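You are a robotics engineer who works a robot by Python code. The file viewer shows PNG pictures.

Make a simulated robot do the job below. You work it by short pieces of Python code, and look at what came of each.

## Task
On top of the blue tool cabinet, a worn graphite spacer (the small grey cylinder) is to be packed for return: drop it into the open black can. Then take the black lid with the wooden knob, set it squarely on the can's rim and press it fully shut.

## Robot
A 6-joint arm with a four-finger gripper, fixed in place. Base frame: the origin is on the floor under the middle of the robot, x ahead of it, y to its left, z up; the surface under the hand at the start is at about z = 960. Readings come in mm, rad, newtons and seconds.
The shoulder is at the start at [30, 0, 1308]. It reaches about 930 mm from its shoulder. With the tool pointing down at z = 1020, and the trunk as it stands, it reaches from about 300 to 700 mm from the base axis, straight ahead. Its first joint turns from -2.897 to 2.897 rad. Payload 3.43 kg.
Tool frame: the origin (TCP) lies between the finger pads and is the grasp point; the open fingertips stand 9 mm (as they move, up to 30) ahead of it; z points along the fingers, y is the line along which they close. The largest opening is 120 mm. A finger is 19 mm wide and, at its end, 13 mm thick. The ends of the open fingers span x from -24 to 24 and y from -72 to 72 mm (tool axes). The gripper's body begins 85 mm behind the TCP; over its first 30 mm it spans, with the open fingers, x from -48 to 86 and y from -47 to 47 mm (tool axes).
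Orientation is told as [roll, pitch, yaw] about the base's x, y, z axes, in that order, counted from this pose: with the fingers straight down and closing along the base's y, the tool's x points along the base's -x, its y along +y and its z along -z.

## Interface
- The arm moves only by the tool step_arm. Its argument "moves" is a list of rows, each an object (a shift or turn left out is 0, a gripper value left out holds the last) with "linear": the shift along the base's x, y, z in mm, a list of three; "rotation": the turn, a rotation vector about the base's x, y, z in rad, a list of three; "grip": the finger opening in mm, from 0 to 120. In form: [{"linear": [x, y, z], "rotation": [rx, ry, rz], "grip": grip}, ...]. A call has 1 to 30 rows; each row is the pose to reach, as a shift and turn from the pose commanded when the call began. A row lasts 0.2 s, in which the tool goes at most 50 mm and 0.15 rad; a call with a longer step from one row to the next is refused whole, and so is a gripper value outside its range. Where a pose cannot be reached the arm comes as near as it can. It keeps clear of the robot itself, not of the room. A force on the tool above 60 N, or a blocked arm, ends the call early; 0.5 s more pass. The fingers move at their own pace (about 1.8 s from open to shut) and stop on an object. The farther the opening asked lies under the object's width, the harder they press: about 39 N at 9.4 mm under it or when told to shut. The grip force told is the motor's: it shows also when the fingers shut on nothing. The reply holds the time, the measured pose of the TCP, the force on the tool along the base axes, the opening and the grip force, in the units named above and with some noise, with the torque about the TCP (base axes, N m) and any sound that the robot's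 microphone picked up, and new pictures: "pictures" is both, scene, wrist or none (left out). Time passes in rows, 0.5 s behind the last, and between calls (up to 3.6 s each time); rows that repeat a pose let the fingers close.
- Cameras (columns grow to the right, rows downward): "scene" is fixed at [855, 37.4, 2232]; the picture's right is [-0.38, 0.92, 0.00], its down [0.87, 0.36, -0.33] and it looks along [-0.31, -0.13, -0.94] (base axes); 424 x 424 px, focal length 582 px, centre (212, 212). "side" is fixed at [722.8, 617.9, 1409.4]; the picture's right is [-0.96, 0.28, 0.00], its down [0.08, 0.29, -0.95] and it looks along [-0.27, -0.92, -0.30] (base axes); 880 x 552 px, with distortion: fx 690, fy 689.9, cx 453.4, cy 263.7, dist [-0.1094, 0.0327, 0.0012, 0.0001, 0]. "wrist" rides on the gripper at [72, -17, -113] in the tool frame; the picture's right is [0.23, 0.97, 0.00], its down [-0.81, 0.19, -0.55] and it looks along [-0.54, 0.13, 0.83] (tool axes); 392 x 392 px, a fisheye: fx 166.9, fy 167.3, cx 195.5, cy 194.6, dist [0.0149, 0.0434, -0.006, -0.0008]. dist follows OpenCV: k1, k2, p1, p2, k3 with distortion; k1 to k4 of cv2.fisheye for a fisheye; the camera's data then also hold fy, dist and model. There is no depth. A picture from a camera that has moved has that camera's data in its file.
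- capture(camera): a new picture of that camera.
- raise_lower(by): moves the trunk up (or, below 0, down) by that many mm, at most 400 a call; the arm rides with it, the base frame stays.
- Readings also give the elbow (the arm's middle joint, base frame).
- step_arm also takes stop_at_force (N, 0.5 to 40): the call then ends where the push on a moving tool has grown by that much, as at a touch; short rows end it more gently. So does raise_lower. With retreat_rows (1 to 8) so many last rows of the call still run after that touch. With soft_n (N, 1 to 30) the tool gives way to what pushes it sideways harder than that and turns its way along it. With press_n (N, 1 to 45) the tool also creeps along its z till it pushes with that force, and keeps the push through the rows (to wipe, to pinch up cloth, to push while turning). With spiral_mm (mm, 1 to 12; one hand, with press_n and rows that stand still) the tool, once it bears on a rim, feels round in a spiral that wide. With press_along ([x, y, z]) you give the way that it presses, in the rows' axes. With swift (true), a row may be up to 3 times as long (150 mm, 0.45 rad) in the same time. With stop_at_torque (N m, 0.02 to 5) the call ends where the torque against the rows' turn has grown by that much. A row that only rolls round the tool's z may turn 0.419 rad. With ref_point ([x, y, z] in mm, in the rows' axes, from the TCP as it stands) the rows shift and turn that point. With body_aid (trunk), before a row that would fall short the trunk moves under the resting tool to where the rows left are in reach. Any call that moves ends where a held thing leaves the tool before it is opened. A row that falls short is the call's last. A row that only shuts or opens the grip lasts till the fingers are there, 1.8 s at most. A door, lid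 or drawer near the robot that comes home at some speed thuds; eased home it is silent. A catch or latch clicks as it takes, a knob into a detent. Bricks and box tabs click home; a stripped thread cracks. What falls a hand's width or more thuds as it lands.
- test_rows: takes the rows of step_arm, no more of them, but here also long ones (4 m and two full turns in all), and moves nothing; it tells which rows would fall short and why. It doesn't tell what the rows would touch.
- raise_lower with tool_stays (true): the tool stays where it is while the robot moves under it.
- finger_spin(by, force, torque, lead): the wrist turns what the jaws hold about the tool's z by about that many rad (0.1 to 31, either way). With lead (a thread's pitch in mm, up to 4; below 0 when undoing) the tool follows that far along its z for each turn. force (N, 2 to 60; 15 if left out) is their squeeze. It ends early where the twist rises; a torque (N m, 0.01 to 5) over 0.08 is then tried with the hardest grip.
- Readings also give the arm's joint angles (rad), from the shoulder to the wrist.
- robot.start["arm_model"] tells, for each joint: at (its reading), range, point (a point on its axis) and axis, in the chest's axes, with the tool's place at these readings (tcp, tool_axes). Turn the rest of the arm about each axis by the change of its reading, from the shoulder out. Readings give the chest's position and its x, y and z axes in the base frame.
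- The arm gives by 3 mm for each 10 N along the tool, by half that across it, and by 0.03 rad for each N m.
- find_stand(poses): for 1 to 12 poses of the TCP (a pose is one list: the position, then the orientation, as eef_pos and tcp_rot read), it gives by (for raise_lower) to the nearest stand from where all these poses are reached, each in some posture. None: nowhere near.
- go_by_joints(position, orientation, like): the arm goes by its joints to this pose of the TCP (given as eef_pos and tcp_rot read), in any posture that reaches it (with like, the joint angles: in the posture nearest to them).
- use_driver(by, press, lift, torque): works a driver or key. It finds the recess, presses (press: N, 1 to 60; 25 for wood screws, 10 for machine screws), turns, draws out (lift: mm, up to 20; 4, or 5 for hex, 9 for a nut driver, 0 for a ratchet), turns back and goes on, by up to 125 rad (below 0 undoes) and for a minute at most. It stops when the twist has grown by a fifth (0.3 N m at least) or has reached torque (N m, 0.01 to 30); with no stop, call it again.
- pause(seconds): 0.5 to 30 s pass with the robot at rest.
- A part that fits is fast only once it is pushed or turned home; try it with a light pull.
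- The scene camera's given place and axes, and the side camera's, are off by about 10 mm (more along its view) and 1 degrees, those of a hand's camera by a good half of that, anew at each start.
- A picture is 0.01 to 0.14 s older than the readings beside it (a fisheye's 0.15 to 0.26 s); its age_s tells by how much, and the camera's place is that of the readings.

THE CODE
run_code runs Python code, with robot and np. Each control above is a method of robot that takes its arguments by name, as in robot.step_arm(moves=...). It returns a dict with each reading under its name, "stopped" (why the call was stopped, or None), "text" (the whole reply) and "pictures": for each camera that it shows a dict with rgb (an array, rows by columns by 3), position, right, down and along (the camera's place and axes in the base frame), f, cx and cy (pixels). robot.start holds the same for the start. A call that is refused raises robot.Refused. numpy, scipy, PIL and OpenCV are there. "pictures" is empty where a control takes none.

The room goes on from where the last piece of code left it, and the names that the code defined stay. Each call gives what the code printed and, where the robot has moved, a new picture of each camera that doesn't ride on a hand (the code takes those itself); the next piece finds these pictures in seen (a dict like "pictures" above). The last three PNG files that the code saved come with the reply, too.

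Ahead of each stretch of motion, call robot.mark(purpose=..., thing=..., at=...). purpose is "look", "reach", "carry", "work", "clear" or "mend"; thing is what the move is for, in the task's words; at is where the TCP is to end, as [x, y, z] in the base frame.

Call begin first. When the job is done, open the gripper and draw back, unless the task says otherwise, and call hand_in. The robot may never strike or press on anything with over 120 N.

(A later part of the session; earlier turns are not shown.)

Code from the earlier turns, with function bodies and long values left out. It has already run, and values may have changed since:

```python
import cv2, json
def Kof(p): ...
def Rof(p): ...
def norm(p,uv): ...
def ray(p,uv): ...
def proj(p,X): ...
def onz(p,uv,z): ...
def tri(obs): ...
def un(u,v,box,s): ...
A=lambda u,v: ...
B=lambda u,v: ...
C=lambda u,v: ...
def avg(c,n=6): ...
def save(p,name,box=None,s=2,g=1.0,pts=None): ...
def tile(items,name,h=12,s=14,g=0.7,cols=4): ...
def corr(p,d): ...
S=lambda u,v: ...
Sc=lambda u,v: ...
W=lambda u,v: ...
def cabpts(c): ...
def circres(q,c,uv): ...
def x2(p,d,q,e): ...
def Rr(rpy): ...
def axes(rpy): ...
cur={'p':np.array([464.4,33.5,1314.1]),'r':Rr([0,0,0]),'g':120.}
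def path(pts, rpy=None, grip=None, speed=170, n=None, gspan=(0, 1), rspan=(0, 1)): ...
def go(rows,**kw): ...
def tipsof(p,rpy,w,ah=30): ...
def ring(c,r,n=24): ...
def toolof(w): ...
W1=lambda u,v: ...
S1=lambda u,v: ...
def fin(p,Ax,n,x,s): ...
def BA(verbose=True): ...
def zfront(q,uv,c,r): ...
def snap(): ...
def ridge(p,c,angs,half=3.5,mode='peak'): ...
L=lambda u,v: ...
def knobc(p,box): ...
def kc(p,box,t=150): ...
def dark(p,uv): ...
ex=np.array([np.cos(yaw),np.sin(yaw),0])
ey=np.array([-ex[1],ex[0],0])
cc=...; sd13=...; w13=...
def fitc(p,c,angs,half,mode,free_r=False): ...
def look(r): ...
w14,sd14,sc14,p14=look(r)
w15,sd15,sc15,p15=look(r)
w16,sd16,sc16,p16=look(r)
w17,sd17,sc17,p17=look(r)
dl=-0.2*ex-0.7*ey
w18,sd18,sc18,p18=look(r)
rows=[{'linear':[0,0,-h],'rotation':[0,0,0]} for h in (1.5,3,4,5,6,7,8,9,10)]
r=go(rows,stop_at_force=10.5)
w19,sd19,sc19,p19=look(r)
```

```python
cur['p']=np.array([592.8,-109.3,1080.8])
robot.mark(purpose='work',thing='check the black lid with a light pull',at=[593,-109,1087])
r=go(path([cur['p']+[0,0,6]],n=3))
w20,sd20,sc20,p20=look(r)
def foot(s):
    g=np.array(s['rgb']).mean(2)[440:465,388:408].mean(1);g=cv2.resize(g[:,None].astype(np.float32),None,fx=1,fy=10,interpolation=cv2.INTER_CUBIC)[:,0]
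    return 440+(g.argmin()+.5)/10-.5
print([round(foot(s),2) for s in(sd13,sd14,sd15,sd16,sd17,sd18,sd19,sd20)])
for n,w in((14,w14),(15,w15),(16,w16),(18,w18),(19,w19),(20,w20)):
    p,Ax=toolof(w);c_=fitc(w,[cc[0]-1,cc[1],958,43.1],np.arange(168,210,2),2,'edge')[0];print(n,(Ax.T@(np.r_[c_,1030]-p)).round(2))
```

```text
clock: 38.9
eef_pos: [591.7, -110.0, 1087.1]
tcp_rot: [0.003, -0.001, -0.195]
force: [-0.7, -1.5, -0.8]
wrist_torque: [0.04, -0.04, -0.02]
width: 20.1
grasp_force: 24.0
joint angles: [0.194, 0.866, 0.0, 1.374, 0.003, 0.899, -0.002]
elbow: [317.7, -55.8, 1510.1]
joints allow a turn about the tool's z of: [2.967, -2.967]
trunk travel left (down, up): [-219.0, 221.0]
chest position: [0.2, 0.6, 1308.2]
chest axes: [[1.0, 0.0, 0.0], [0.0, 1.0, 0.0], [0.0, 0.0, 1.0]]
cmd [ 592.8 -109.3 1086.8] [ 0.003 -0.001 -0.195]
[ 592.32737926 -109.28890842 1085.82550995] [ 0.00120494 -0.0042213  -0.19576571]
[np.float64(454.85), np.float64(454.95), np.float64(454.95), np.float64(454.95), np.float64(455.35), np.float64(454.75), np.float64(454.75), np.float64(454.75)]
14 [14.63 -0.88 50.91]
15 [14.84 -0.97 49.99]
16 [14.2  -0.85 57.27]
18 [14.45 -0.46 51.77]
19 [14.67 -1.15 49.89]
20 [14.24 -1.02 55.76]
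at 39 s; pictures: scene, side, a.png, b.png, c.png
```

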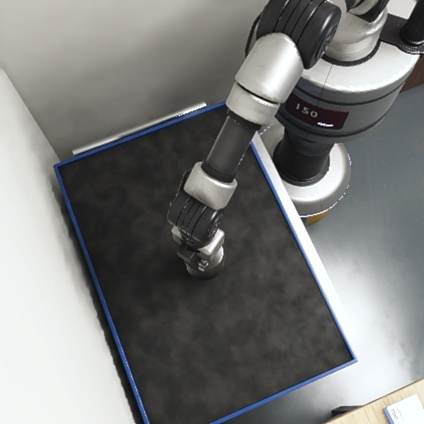

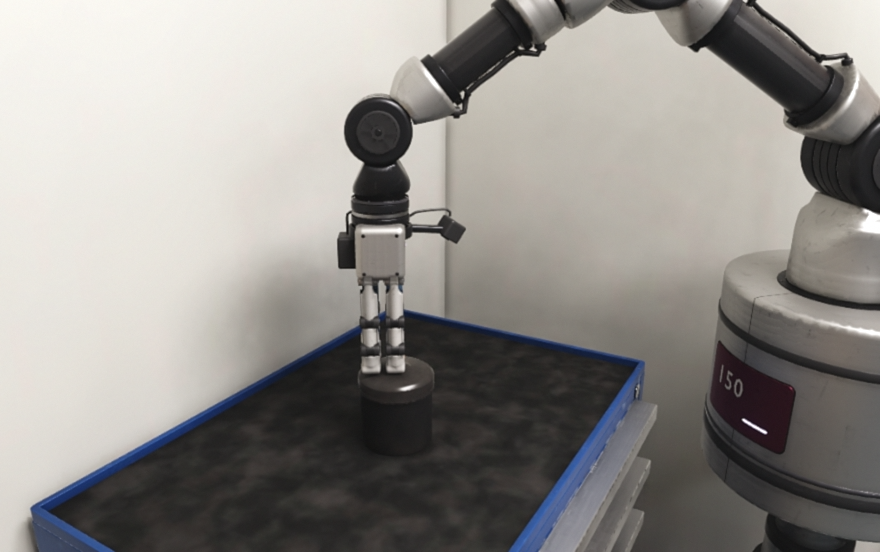

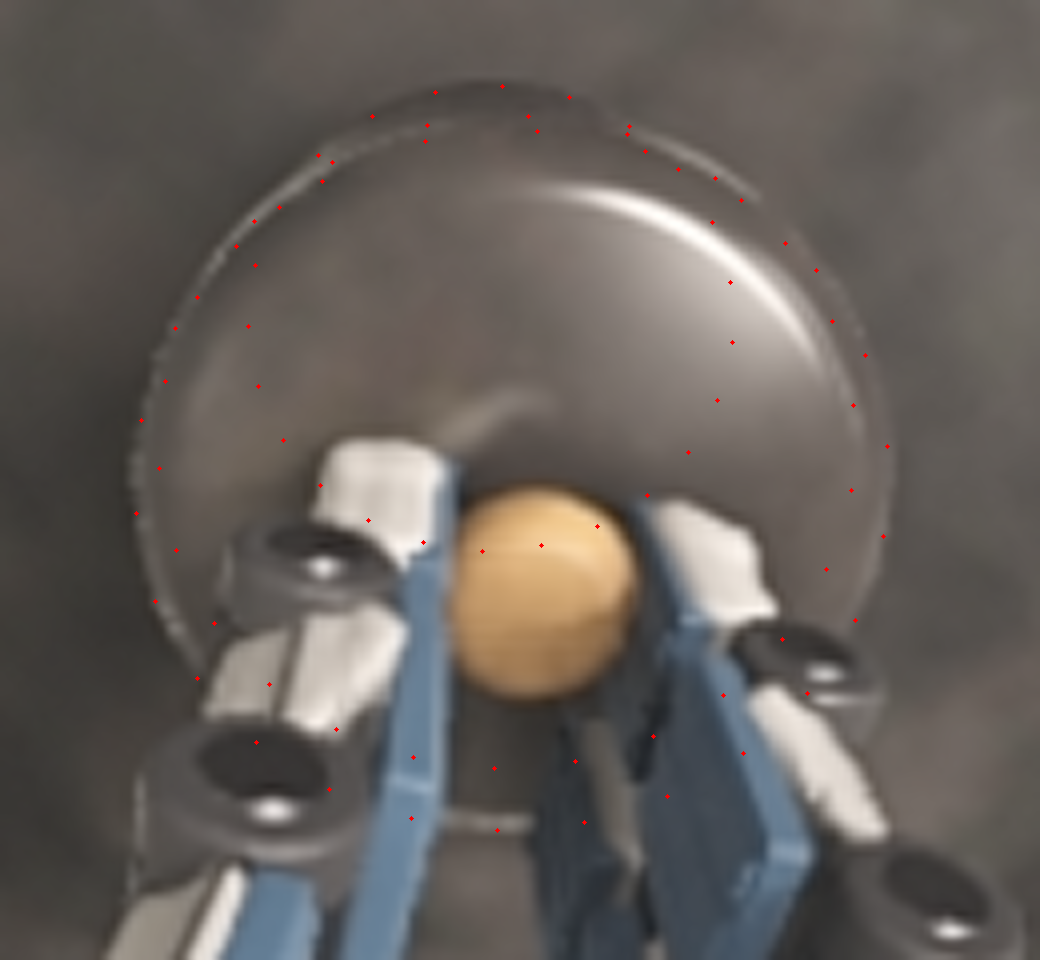

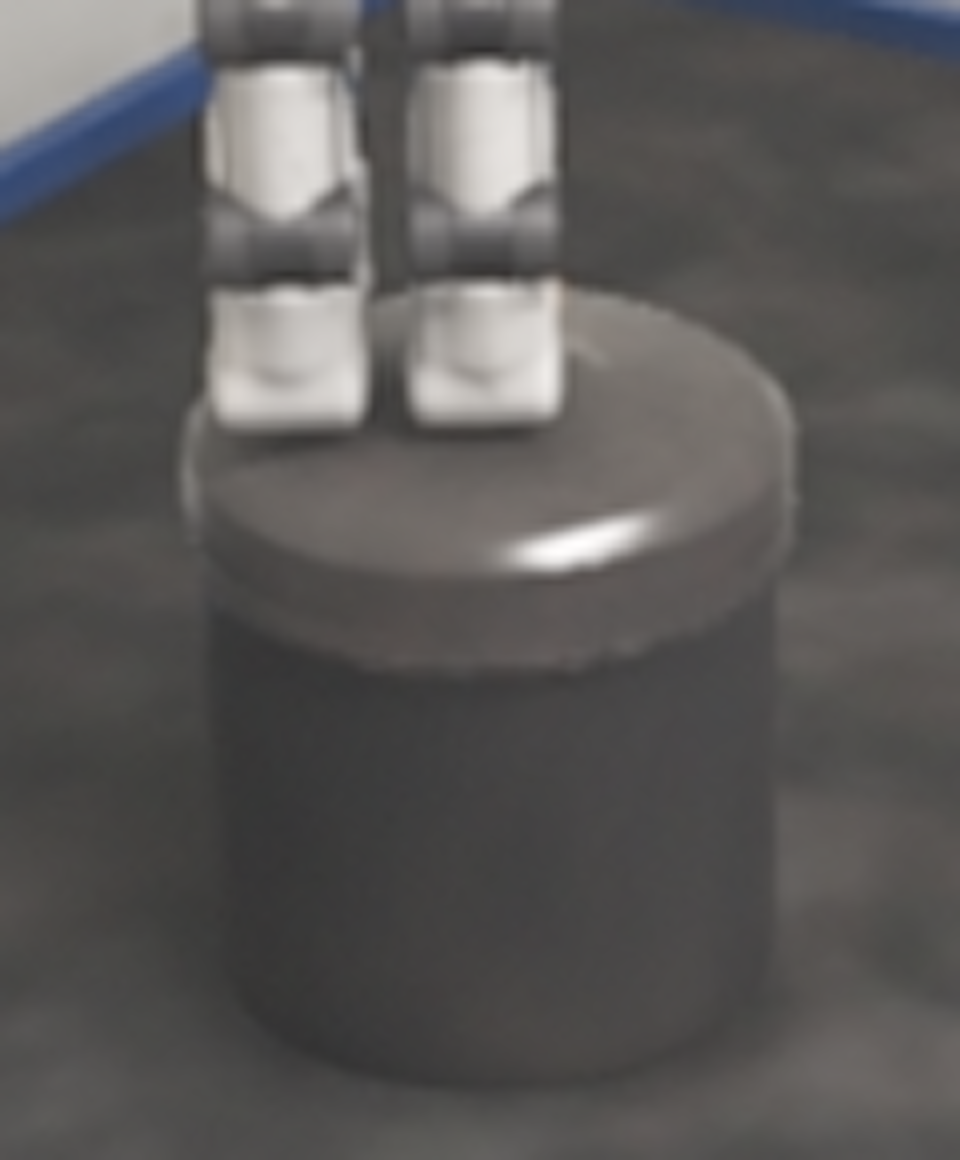

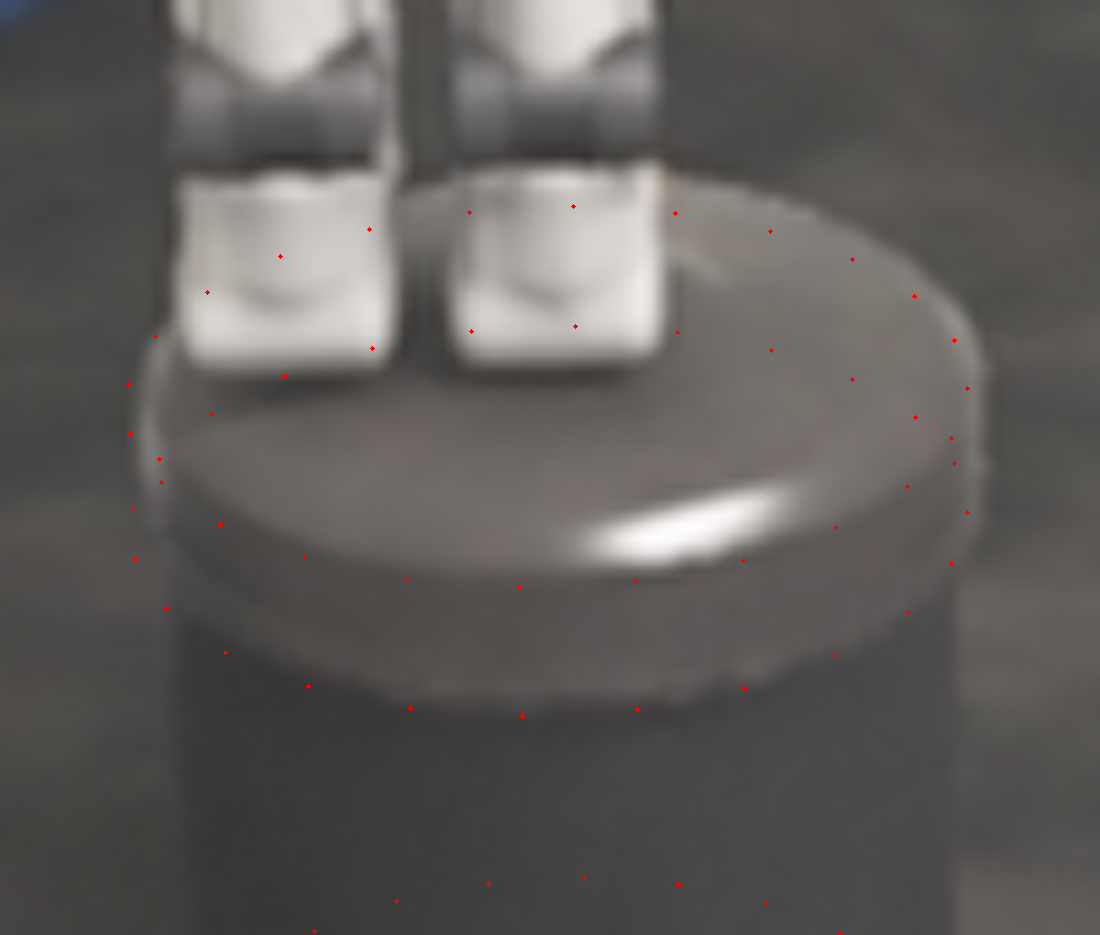

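```python
robot.mark(purpose='mend',thing='black lid',at=[593,-109,1101])
hs=[5,17,33,48,56,55,46,33,21,15,14]
rows=[{'linear':[0.1*min(1,i/5),0,h],'rotation':(ey*0.002*min(1,i/5)).tolist()} for i,h in enumerate(hs)]
r=go(rows)
w21,sd21,sc21,p21=look(r)
print('side rim',fitc(sd21,[cc[0]-1,cc[1],1036.9,42.4],np.arange(10,165,4),1.5,'peak'))
def canrel(w):
    p,Ax=toolof(w);c_=fitc(w,[cc[0]-1,cc[1],958,43.1],np.arange(168,210,2),2,'edge')[0];return (Ax.T@(np.r_[c_,1030]-p)).round(2)
print(canrel(w21),canrel(w17),canrel(w13))
```

```text
clock: 41.3
eef_pos: [593.1, -109.7, 1100.8]
tcp_rot: [0.003, -0.001, -0.195]
force: [0.2, -0.7, -0.3]
wrist_torque: [-0.03, 0.02, 0.02]
width: 20.1
grasp_force: 23.8
joint angles: [0.194, 0.848, 0.0, 1.367, 0.003, 0.927, 0.0]
elbow: [314.4, -55.5, 1514.1]
joints allow a turn about the tool's z of: [2.967, -2.967]
trunk travel left (down, up): [-219.0, 221.0]
chest position: [0.3, 0.6, 1308.2]
chest axes: [[1.0, 0.0, -0.0001], [0.0, 1.0, 0.0], [0.0001, 0.0, 1.0]]
cmd [ 592.9 -109.3 1100.8] [ 0.003  0.001 -0.195]
[ 593.45082238 -110.12916968 1099.24556454] [ 0.00102068 -0.00177742 -0.19540959]
side rim (array([ 577.82, -107.27]), 'ex -1.51 ey -0.48 rms 0.28')
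[14.92 -1.24 69.22] [14.82 -1.9  72.47] [16.76  0.02 70.91]
at 41 s; pictures: scene, side, a.png, b.png, c.png
```

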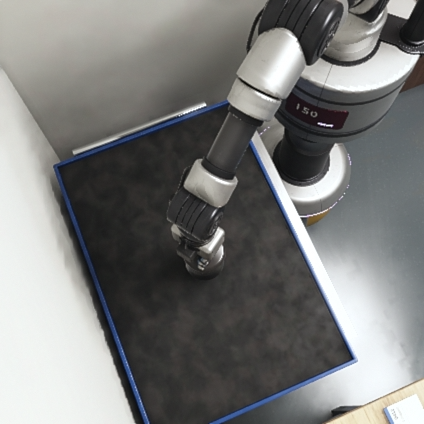

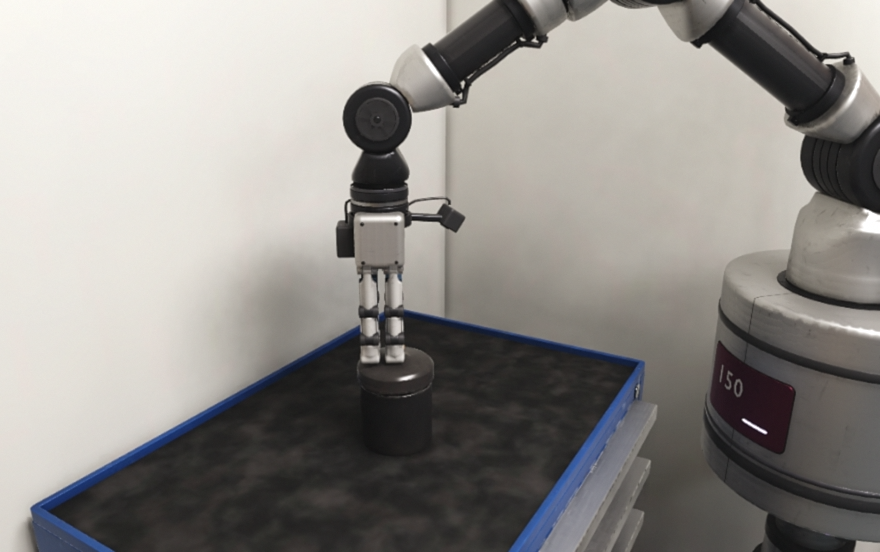

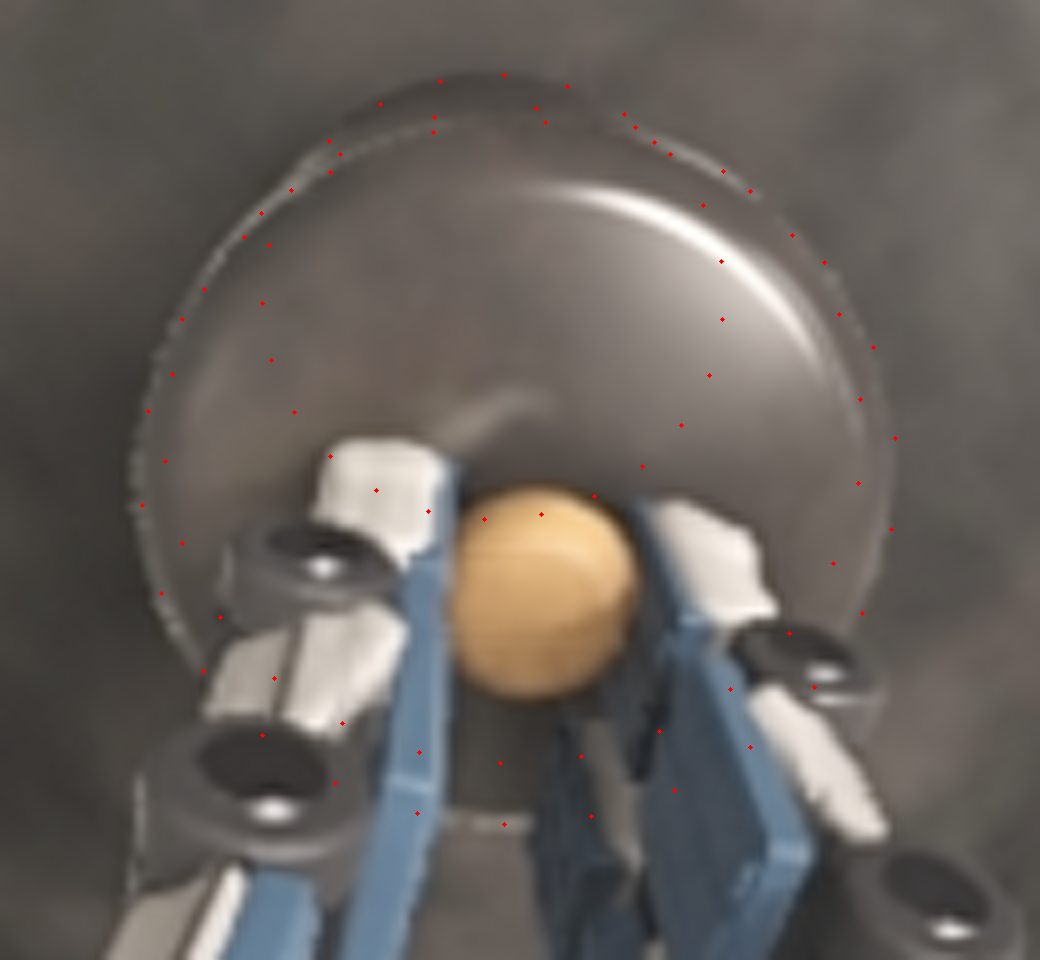

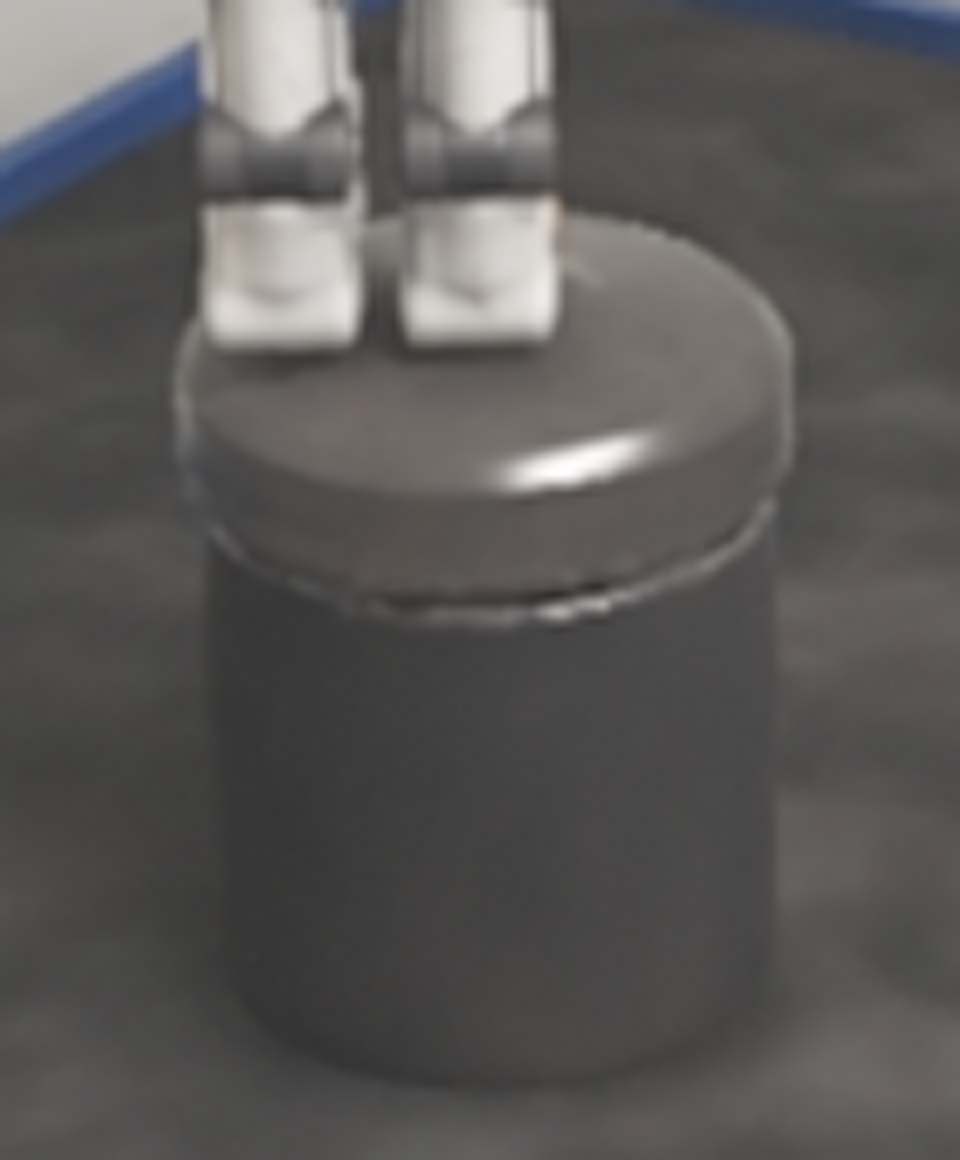

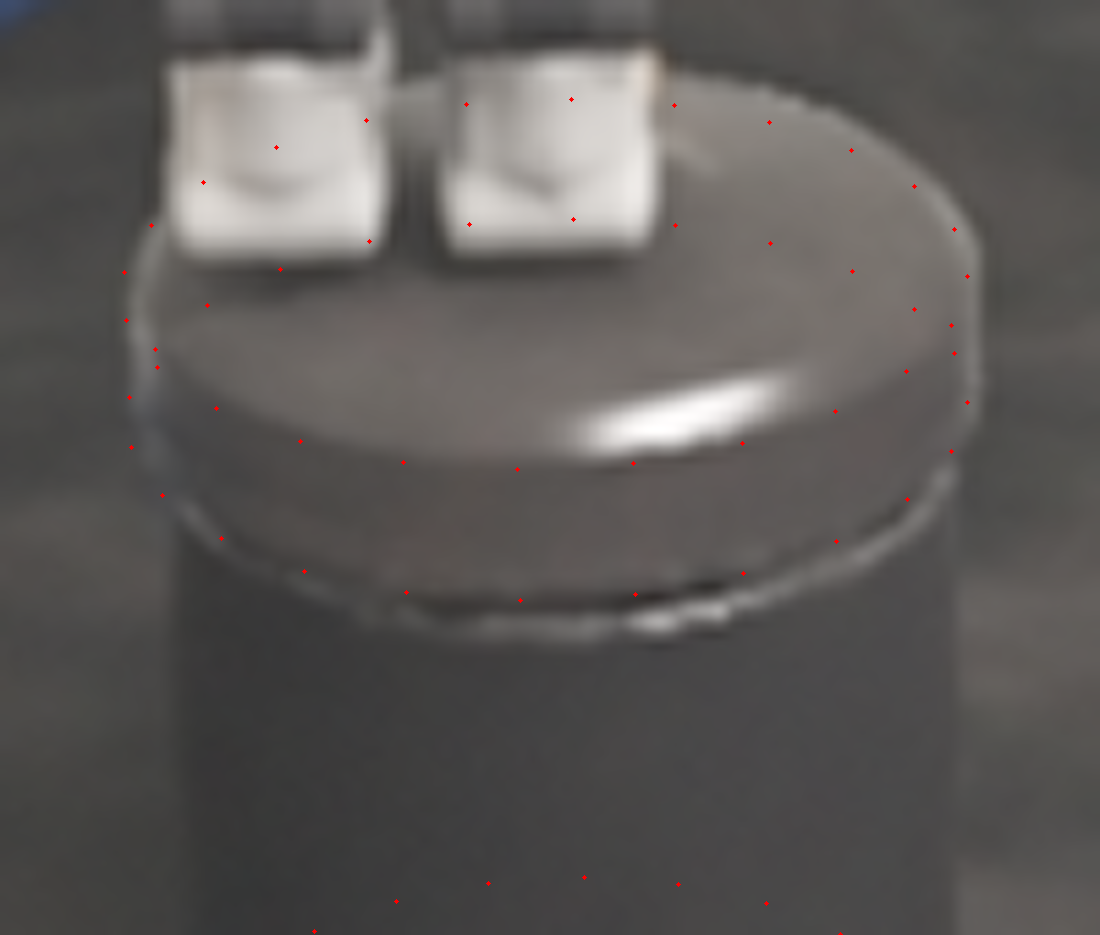

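```python
dl=-0.3*ex-0.4*ey
robot.mark(purpose='work',thing='press the black lid shut',at=[593,-110,1081])
rows=[{'linear':(dl*min(1,(i+1)/1.5)+[0,0,-h]).round(2).tolist(),'rotation':[0,0,0]} for i,h in enumerate([1.5,4,7,10,13,16,18,20,22,24,26,28])]
r=go(rows,stop_at_force=7)
w22,sd22,sc22,p22=look(r);print(canrel(w22))
```

```text
clock: 43.9
eef_pos: [592.7, -109.6, 1082.2]
tcp_rot: [0.003, -0.001, -0.195]
force: [0.0, -0.4, 1.4]
wrist_torque: [0.04, 0.05, -0.01]
width: 20.1
grasp_force: 24.4
joint angles: [0.195, 0.876, 0.0, 1.372, 0.003, 0.894, -0.002]
elbow: [320.5, -56.5, 1506.3]
joints allow a turn about the tool's z of: [2.967, -2.967]
trunk travel left (down, up): [-219.0, 221.0]
chest position: [0.1, 0.6, 1308.1]
chest axes: [[1.0, 0.0, 0.0001], [0.0, 1.0, 0.0], [-0.0001, 0.0, 1.0]]
heard: snap
stopped in row 10: the force on the tool changed by as much as was asked; the commanded pose now lies on the row's line, as far along as the tool got
cmd [ 592.7 -109.6 1082.2] [ 0.003 -0.001 -0.195]
[ 591.97160529 -110.71585158 1080.42885773] [ 0.00098017 -0.00016859 -0.19564751]
[14.72 -0.84 50.43]
at 44 s; pictures: scene, side, a.png, b.png, c.png
```

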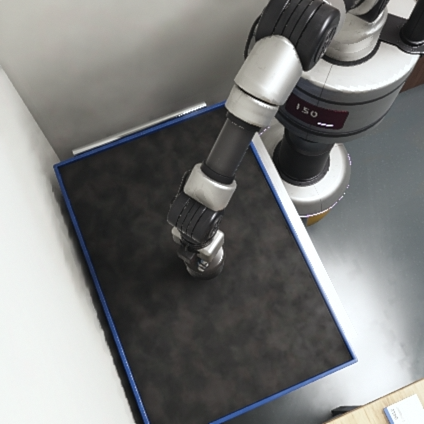

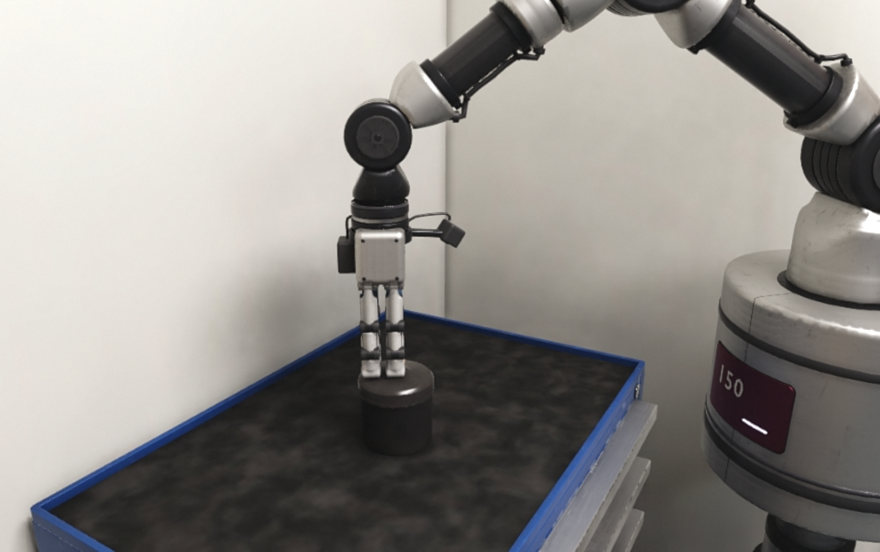

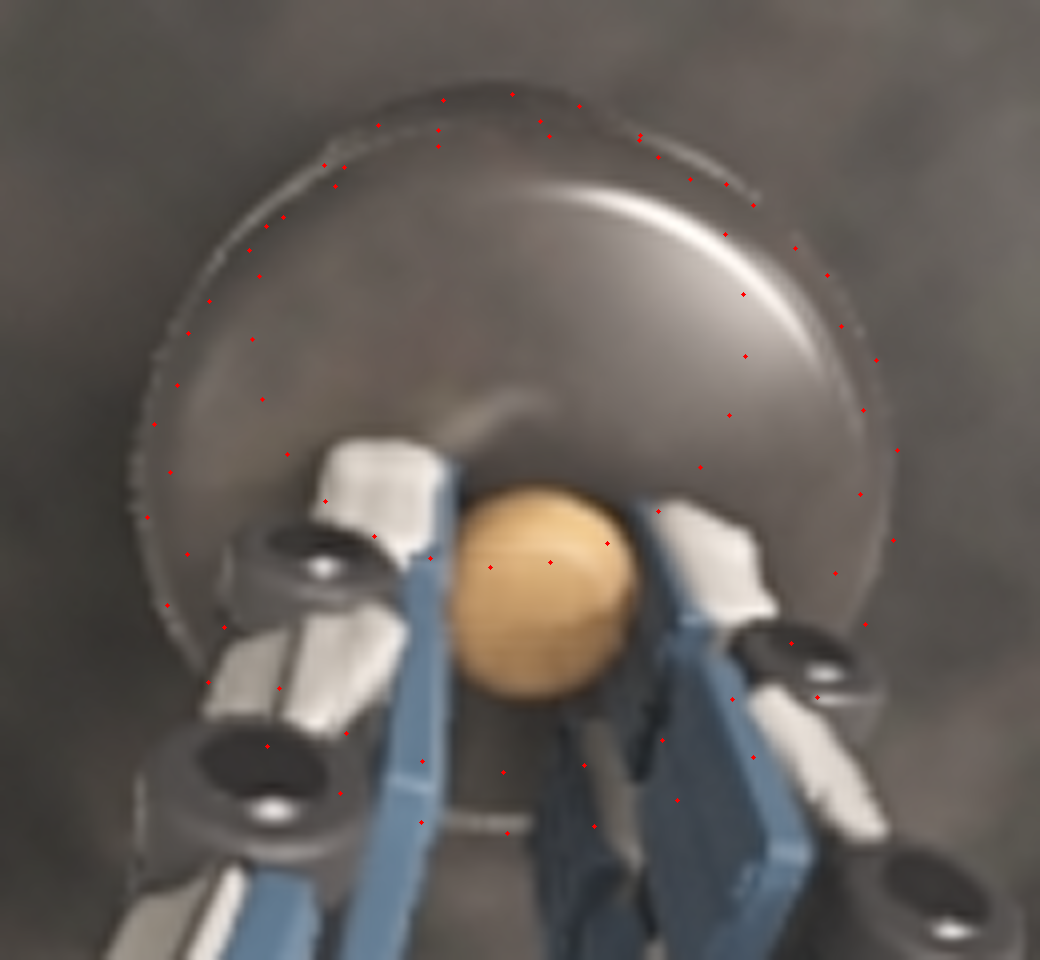

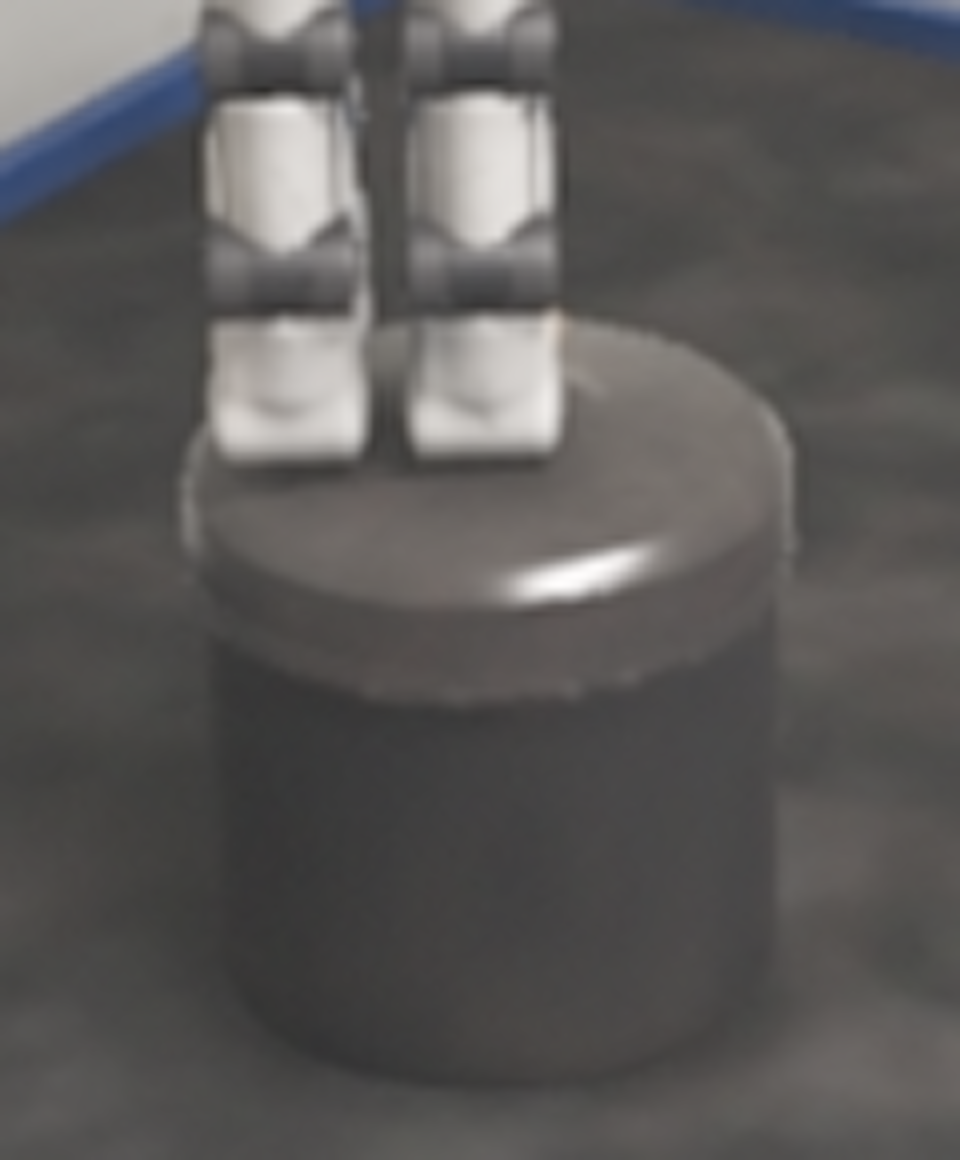

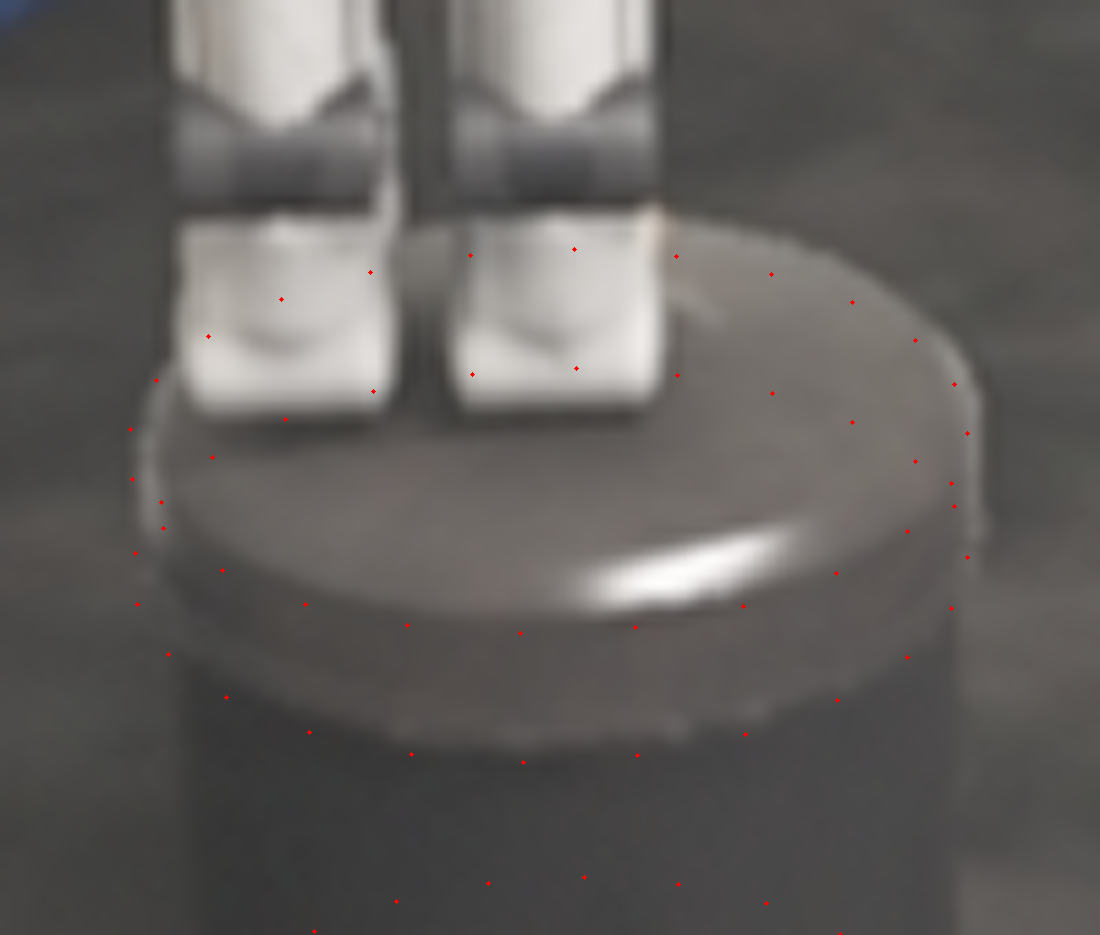

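```python
robot.mark(purpose='work',thing='check the black lid with a light pull',at=[593,-110,1086])
r=go(path([cur['p']+[0,0,5]],n=4))
w23,sd23,sc23,p23=look(r);print(canrel(w23),foot(sd22),foot(sd23))
both=np.hstack([np.array(s['rgb'])[350:470,345:445] for s in(sd22,sd23)])
save(both,'c.png',None,7,.6)
```

```text
clock: 44.7
eef_pos: [593.2, -110.7, 1086.6]
tcp_rot: [0.003, -0.001, -0.195]
force: [0.1, -0.9, 0.2]
wrist_torque: [-0.01, -0.01, 0.0]
width: 20.1
grasp_force: 24.5
joint angles: [0.194, 0.867, 0.0, 1.372, 0.003, 0.899, -0.002]
elbow: [318.7, -55.3, 1505.7]
joints allow a turn about the tool's z of: [2.967, -2.967]
trunk travel left (down, up): [-219.0, 221.0]
chest position: [0.3, 0.6, 1308.2]
chest axes: [[1.0, 0.0, -0.0001], [0.0, 1.0, 0.0], [0.0001, 0.0, 1.0]]
heard: pop
cmd [ 592.7 -109.6 1087.2] [ 0.003 -0.001 -0.195]
[ 592.49390515 -109.02572028 1086.01011292] [ 0.00252929 -0.00369414 -0.19436559]
[14.46 -0.57 55.96] 454.65 454.65
at 45 s; pictures: scene, side, a.png, b.png, c.png
```

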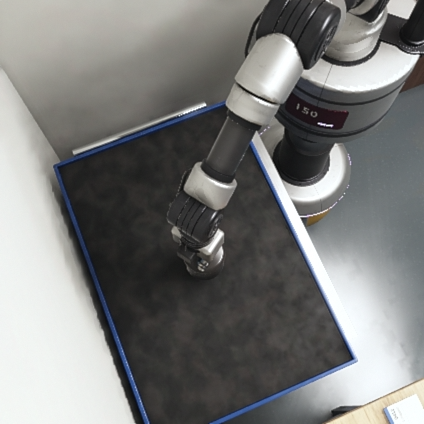

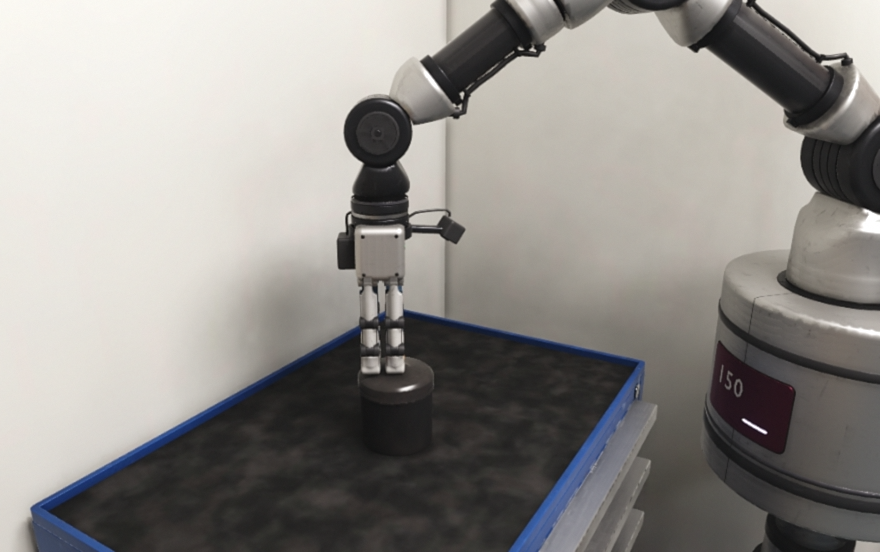

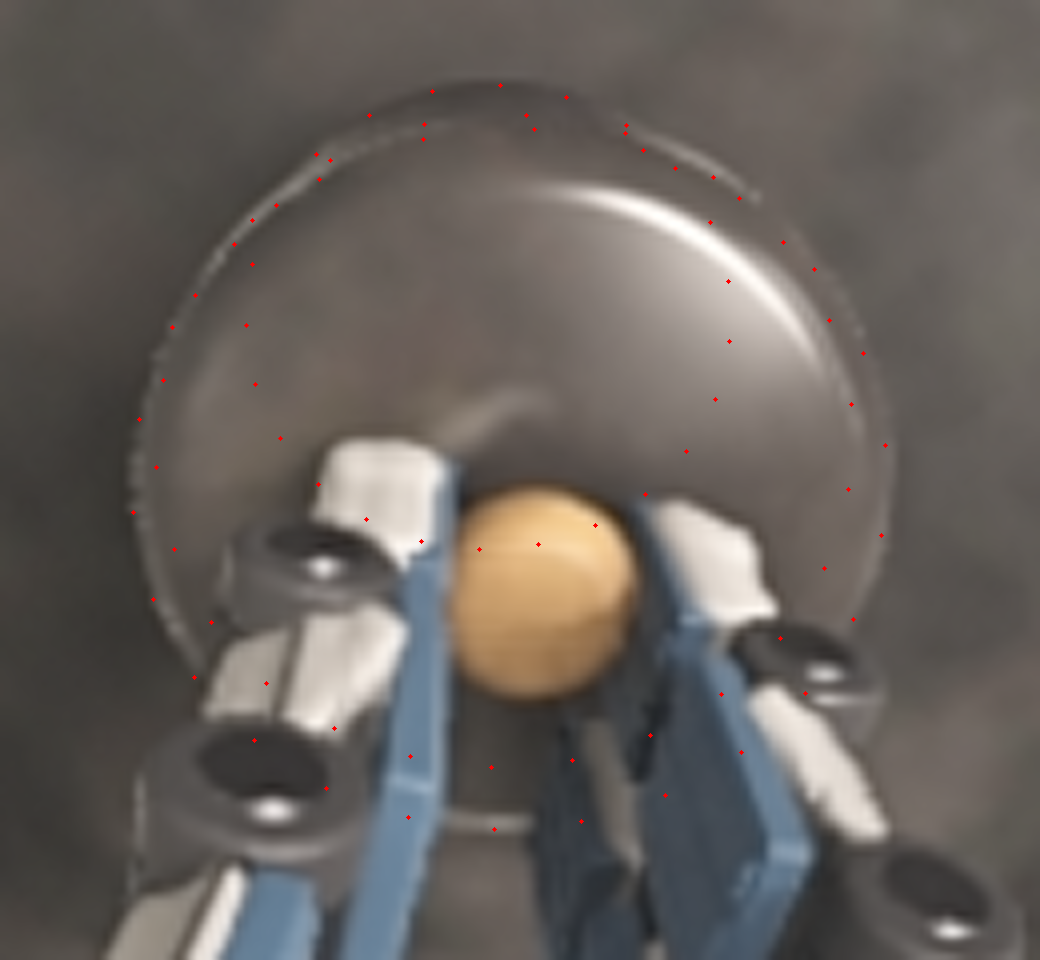

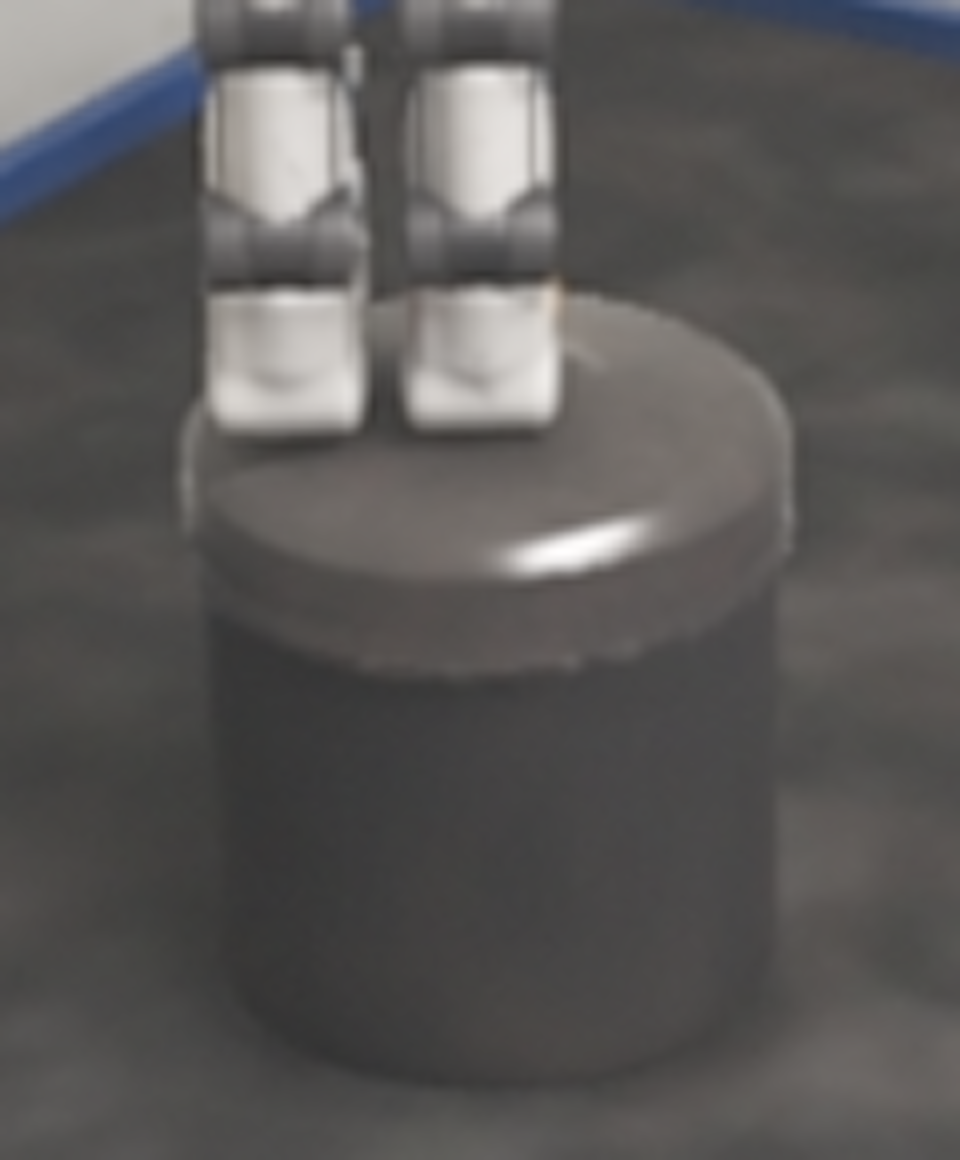

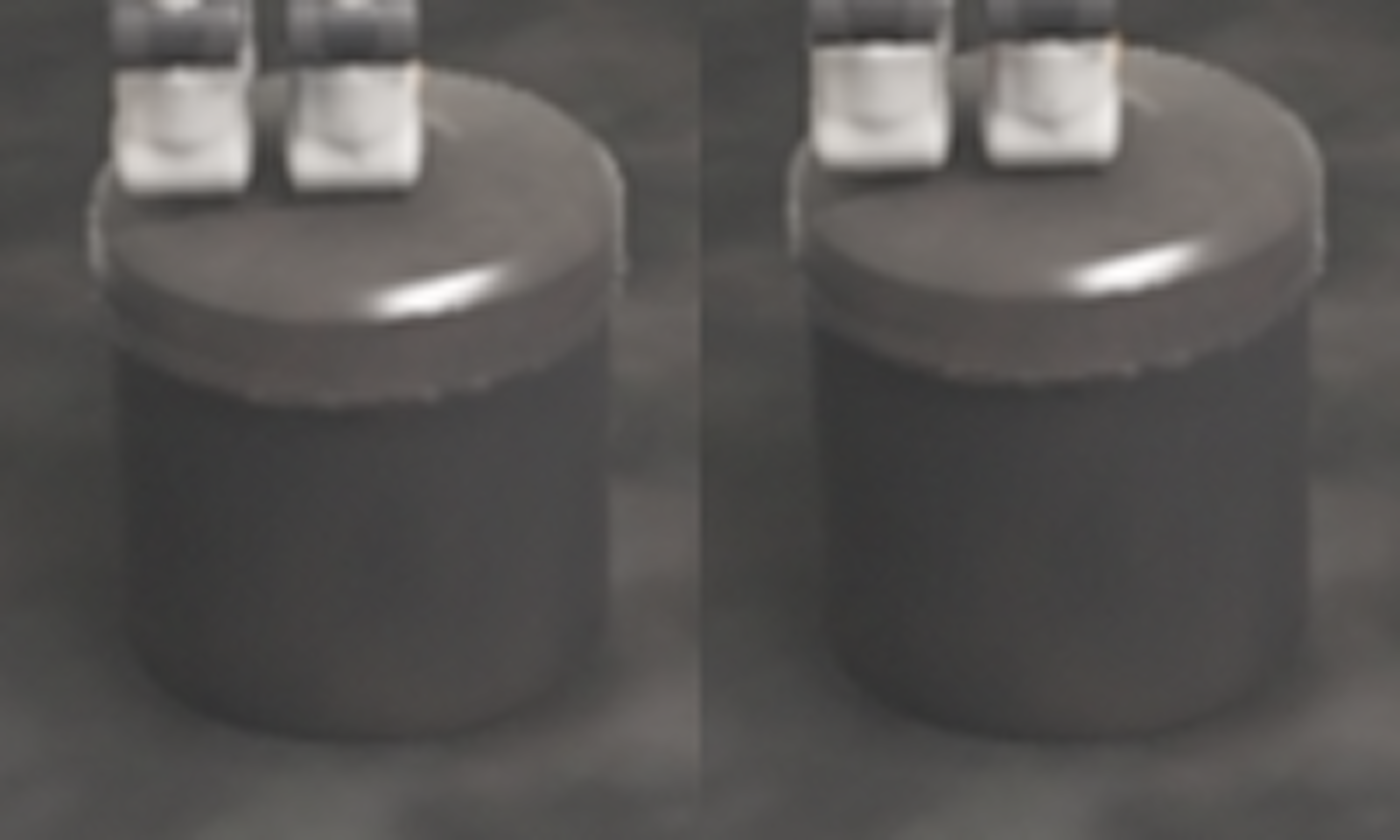

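```python
robot.mark(purpose='mend',thing='black lid',at=[593,-110,1088])
hs=[5,17,33,48,56,55,46,33,21,15,14]
rows=[{'linear':[0,0,h],'rotation':[0,0,0]} for i,h in enumerate(hs)]
r=go(rows)
w24=avg('wrist');w24['cam']='wrist';e=canrel(w24)[:2]-[14.7,-0.86];print(e,toolof(w24)[0])
if np.abs(e).max()<2:
    dl=-e[0]*ex+e[1]*ey
    rows=[{'linear':(dl*min(1,(i+1)/1.5)+[0,0,-h]).round(2).tolist(),'rotation':[0,0,0]} for i,h in enumerate([1.5,4,7,10,13])]
    r=go(rows,stop_at_force=6)
    if not r['stopped']:
        robot.mark(purpose='work',thing='press the black lid shut',at=[593,-110,1080])
        rows=[{'linear':[0,0,-h],'rotation':[0,0,0]} for h in (3,6.5,10,13.5,17,19.5,21,21,21,21)]
        r=go(rows)
    w25,sd25,sc25,p25=look(r);print(canrel(w25))
```

```text
clock: 47.2
eef_pos: [593.1, -108.9, 1100.6]
tcp_rot: [0.003, -0.001, -0.195]
force: [0.8, -0.2, -0.5]
wrist_torque: [0.02, 0.05, -0.02]
width: 20.1
grasp_force: 23.9
joint angles: [0.194, 0.846, 0.0, 1.365, 0.003, 0.929, -0.002]
elbow: [314.8, -55.6, 1513.9]
joints allow a turn about the tool's z of: [2.967, -2.967]
trunk travel left (down, up): [-219.0, 221.0]
chest position: [0.2, 0.6, 1308.2]
chest axes: [[1.0, 0.0, 0.0], [0.0, 1.0, 0.0], [0.0, 0.0, 1.0]]
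cmd [ 592.7 -109.6 1101.2] [ 0.003 -0.001 -0.195]
[ 0.25 -0.55] [ 592.5082545  -109.43100684 1099.88310964]
clock: 48.7
eef_pos: [592.4, -110.2, 1088.2]
tcp_rot: [0.003, -0.001, -0.195]
force: [0.6, 0.4, -0.6]
wrist_torque: [0.03, 0.01, 0.0]
width: 20.1
grasp_force: 24.2
joint angles: [0.195, 0.864, 0.0, 1.375, 0.003, 0.901, -0.003]
elbow: [315.8, -55.6, 1507.5]
joints allow a turn about the tool's z of: [2.967, -2.967]
trunk travel left (down, up): [-219.0, 221.0]
chest position: [0.2, 0.6, 1308.2]
chest axes: [[1.0, 0.0, 0.0], [0.0, 1.0, 0.0], [0.0, 0.0, 1.0]]
cmd [ 592.4 -110.1 1088.2] [ 0.003 -0.001 -0.195]
clock: 50.8
eef_pos: [591.9, -110.7, 1082.0]
tcp_rot: [0.0, 0.0, -0.196]
force: [-3.5, 1.4, 29.5]
mean force: [-3.51, 1.08, 29.16]
wrist_torque: [0.03, 0.49, -0.04]
width: 20.1
grasp_force: 24.0
joint angles: [0.194, 0.888, 0.0, 1.354, 0.002, 0.902, 0.0]
elbow: [323.9, -56.1, 1501.0]
joints allow a turn about the tool's z of: [2.967, -2.967]
trunk travel left (down, up): [-219.0, 221.0]
chest position: [-2.8, 0.6, 1307.2]
chest axes: [[1.0, 0.0, 0.0022], [0.0, 1.0, -0.0004], [-0.0022, 0.0004, 1.0]]
heard: snap
cmd [ 592.4 -110.1 1067.2] [ 0.003 -0.001 -0.195]
[ 592.78465571 -110.92487721 1079.83474348] [ 0.00009965 -0.00045885 -0.19570966]
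[14.75 -0.44 49.83]
at 51 s; pictures: scene, side, a.png, b.png, c.png
```

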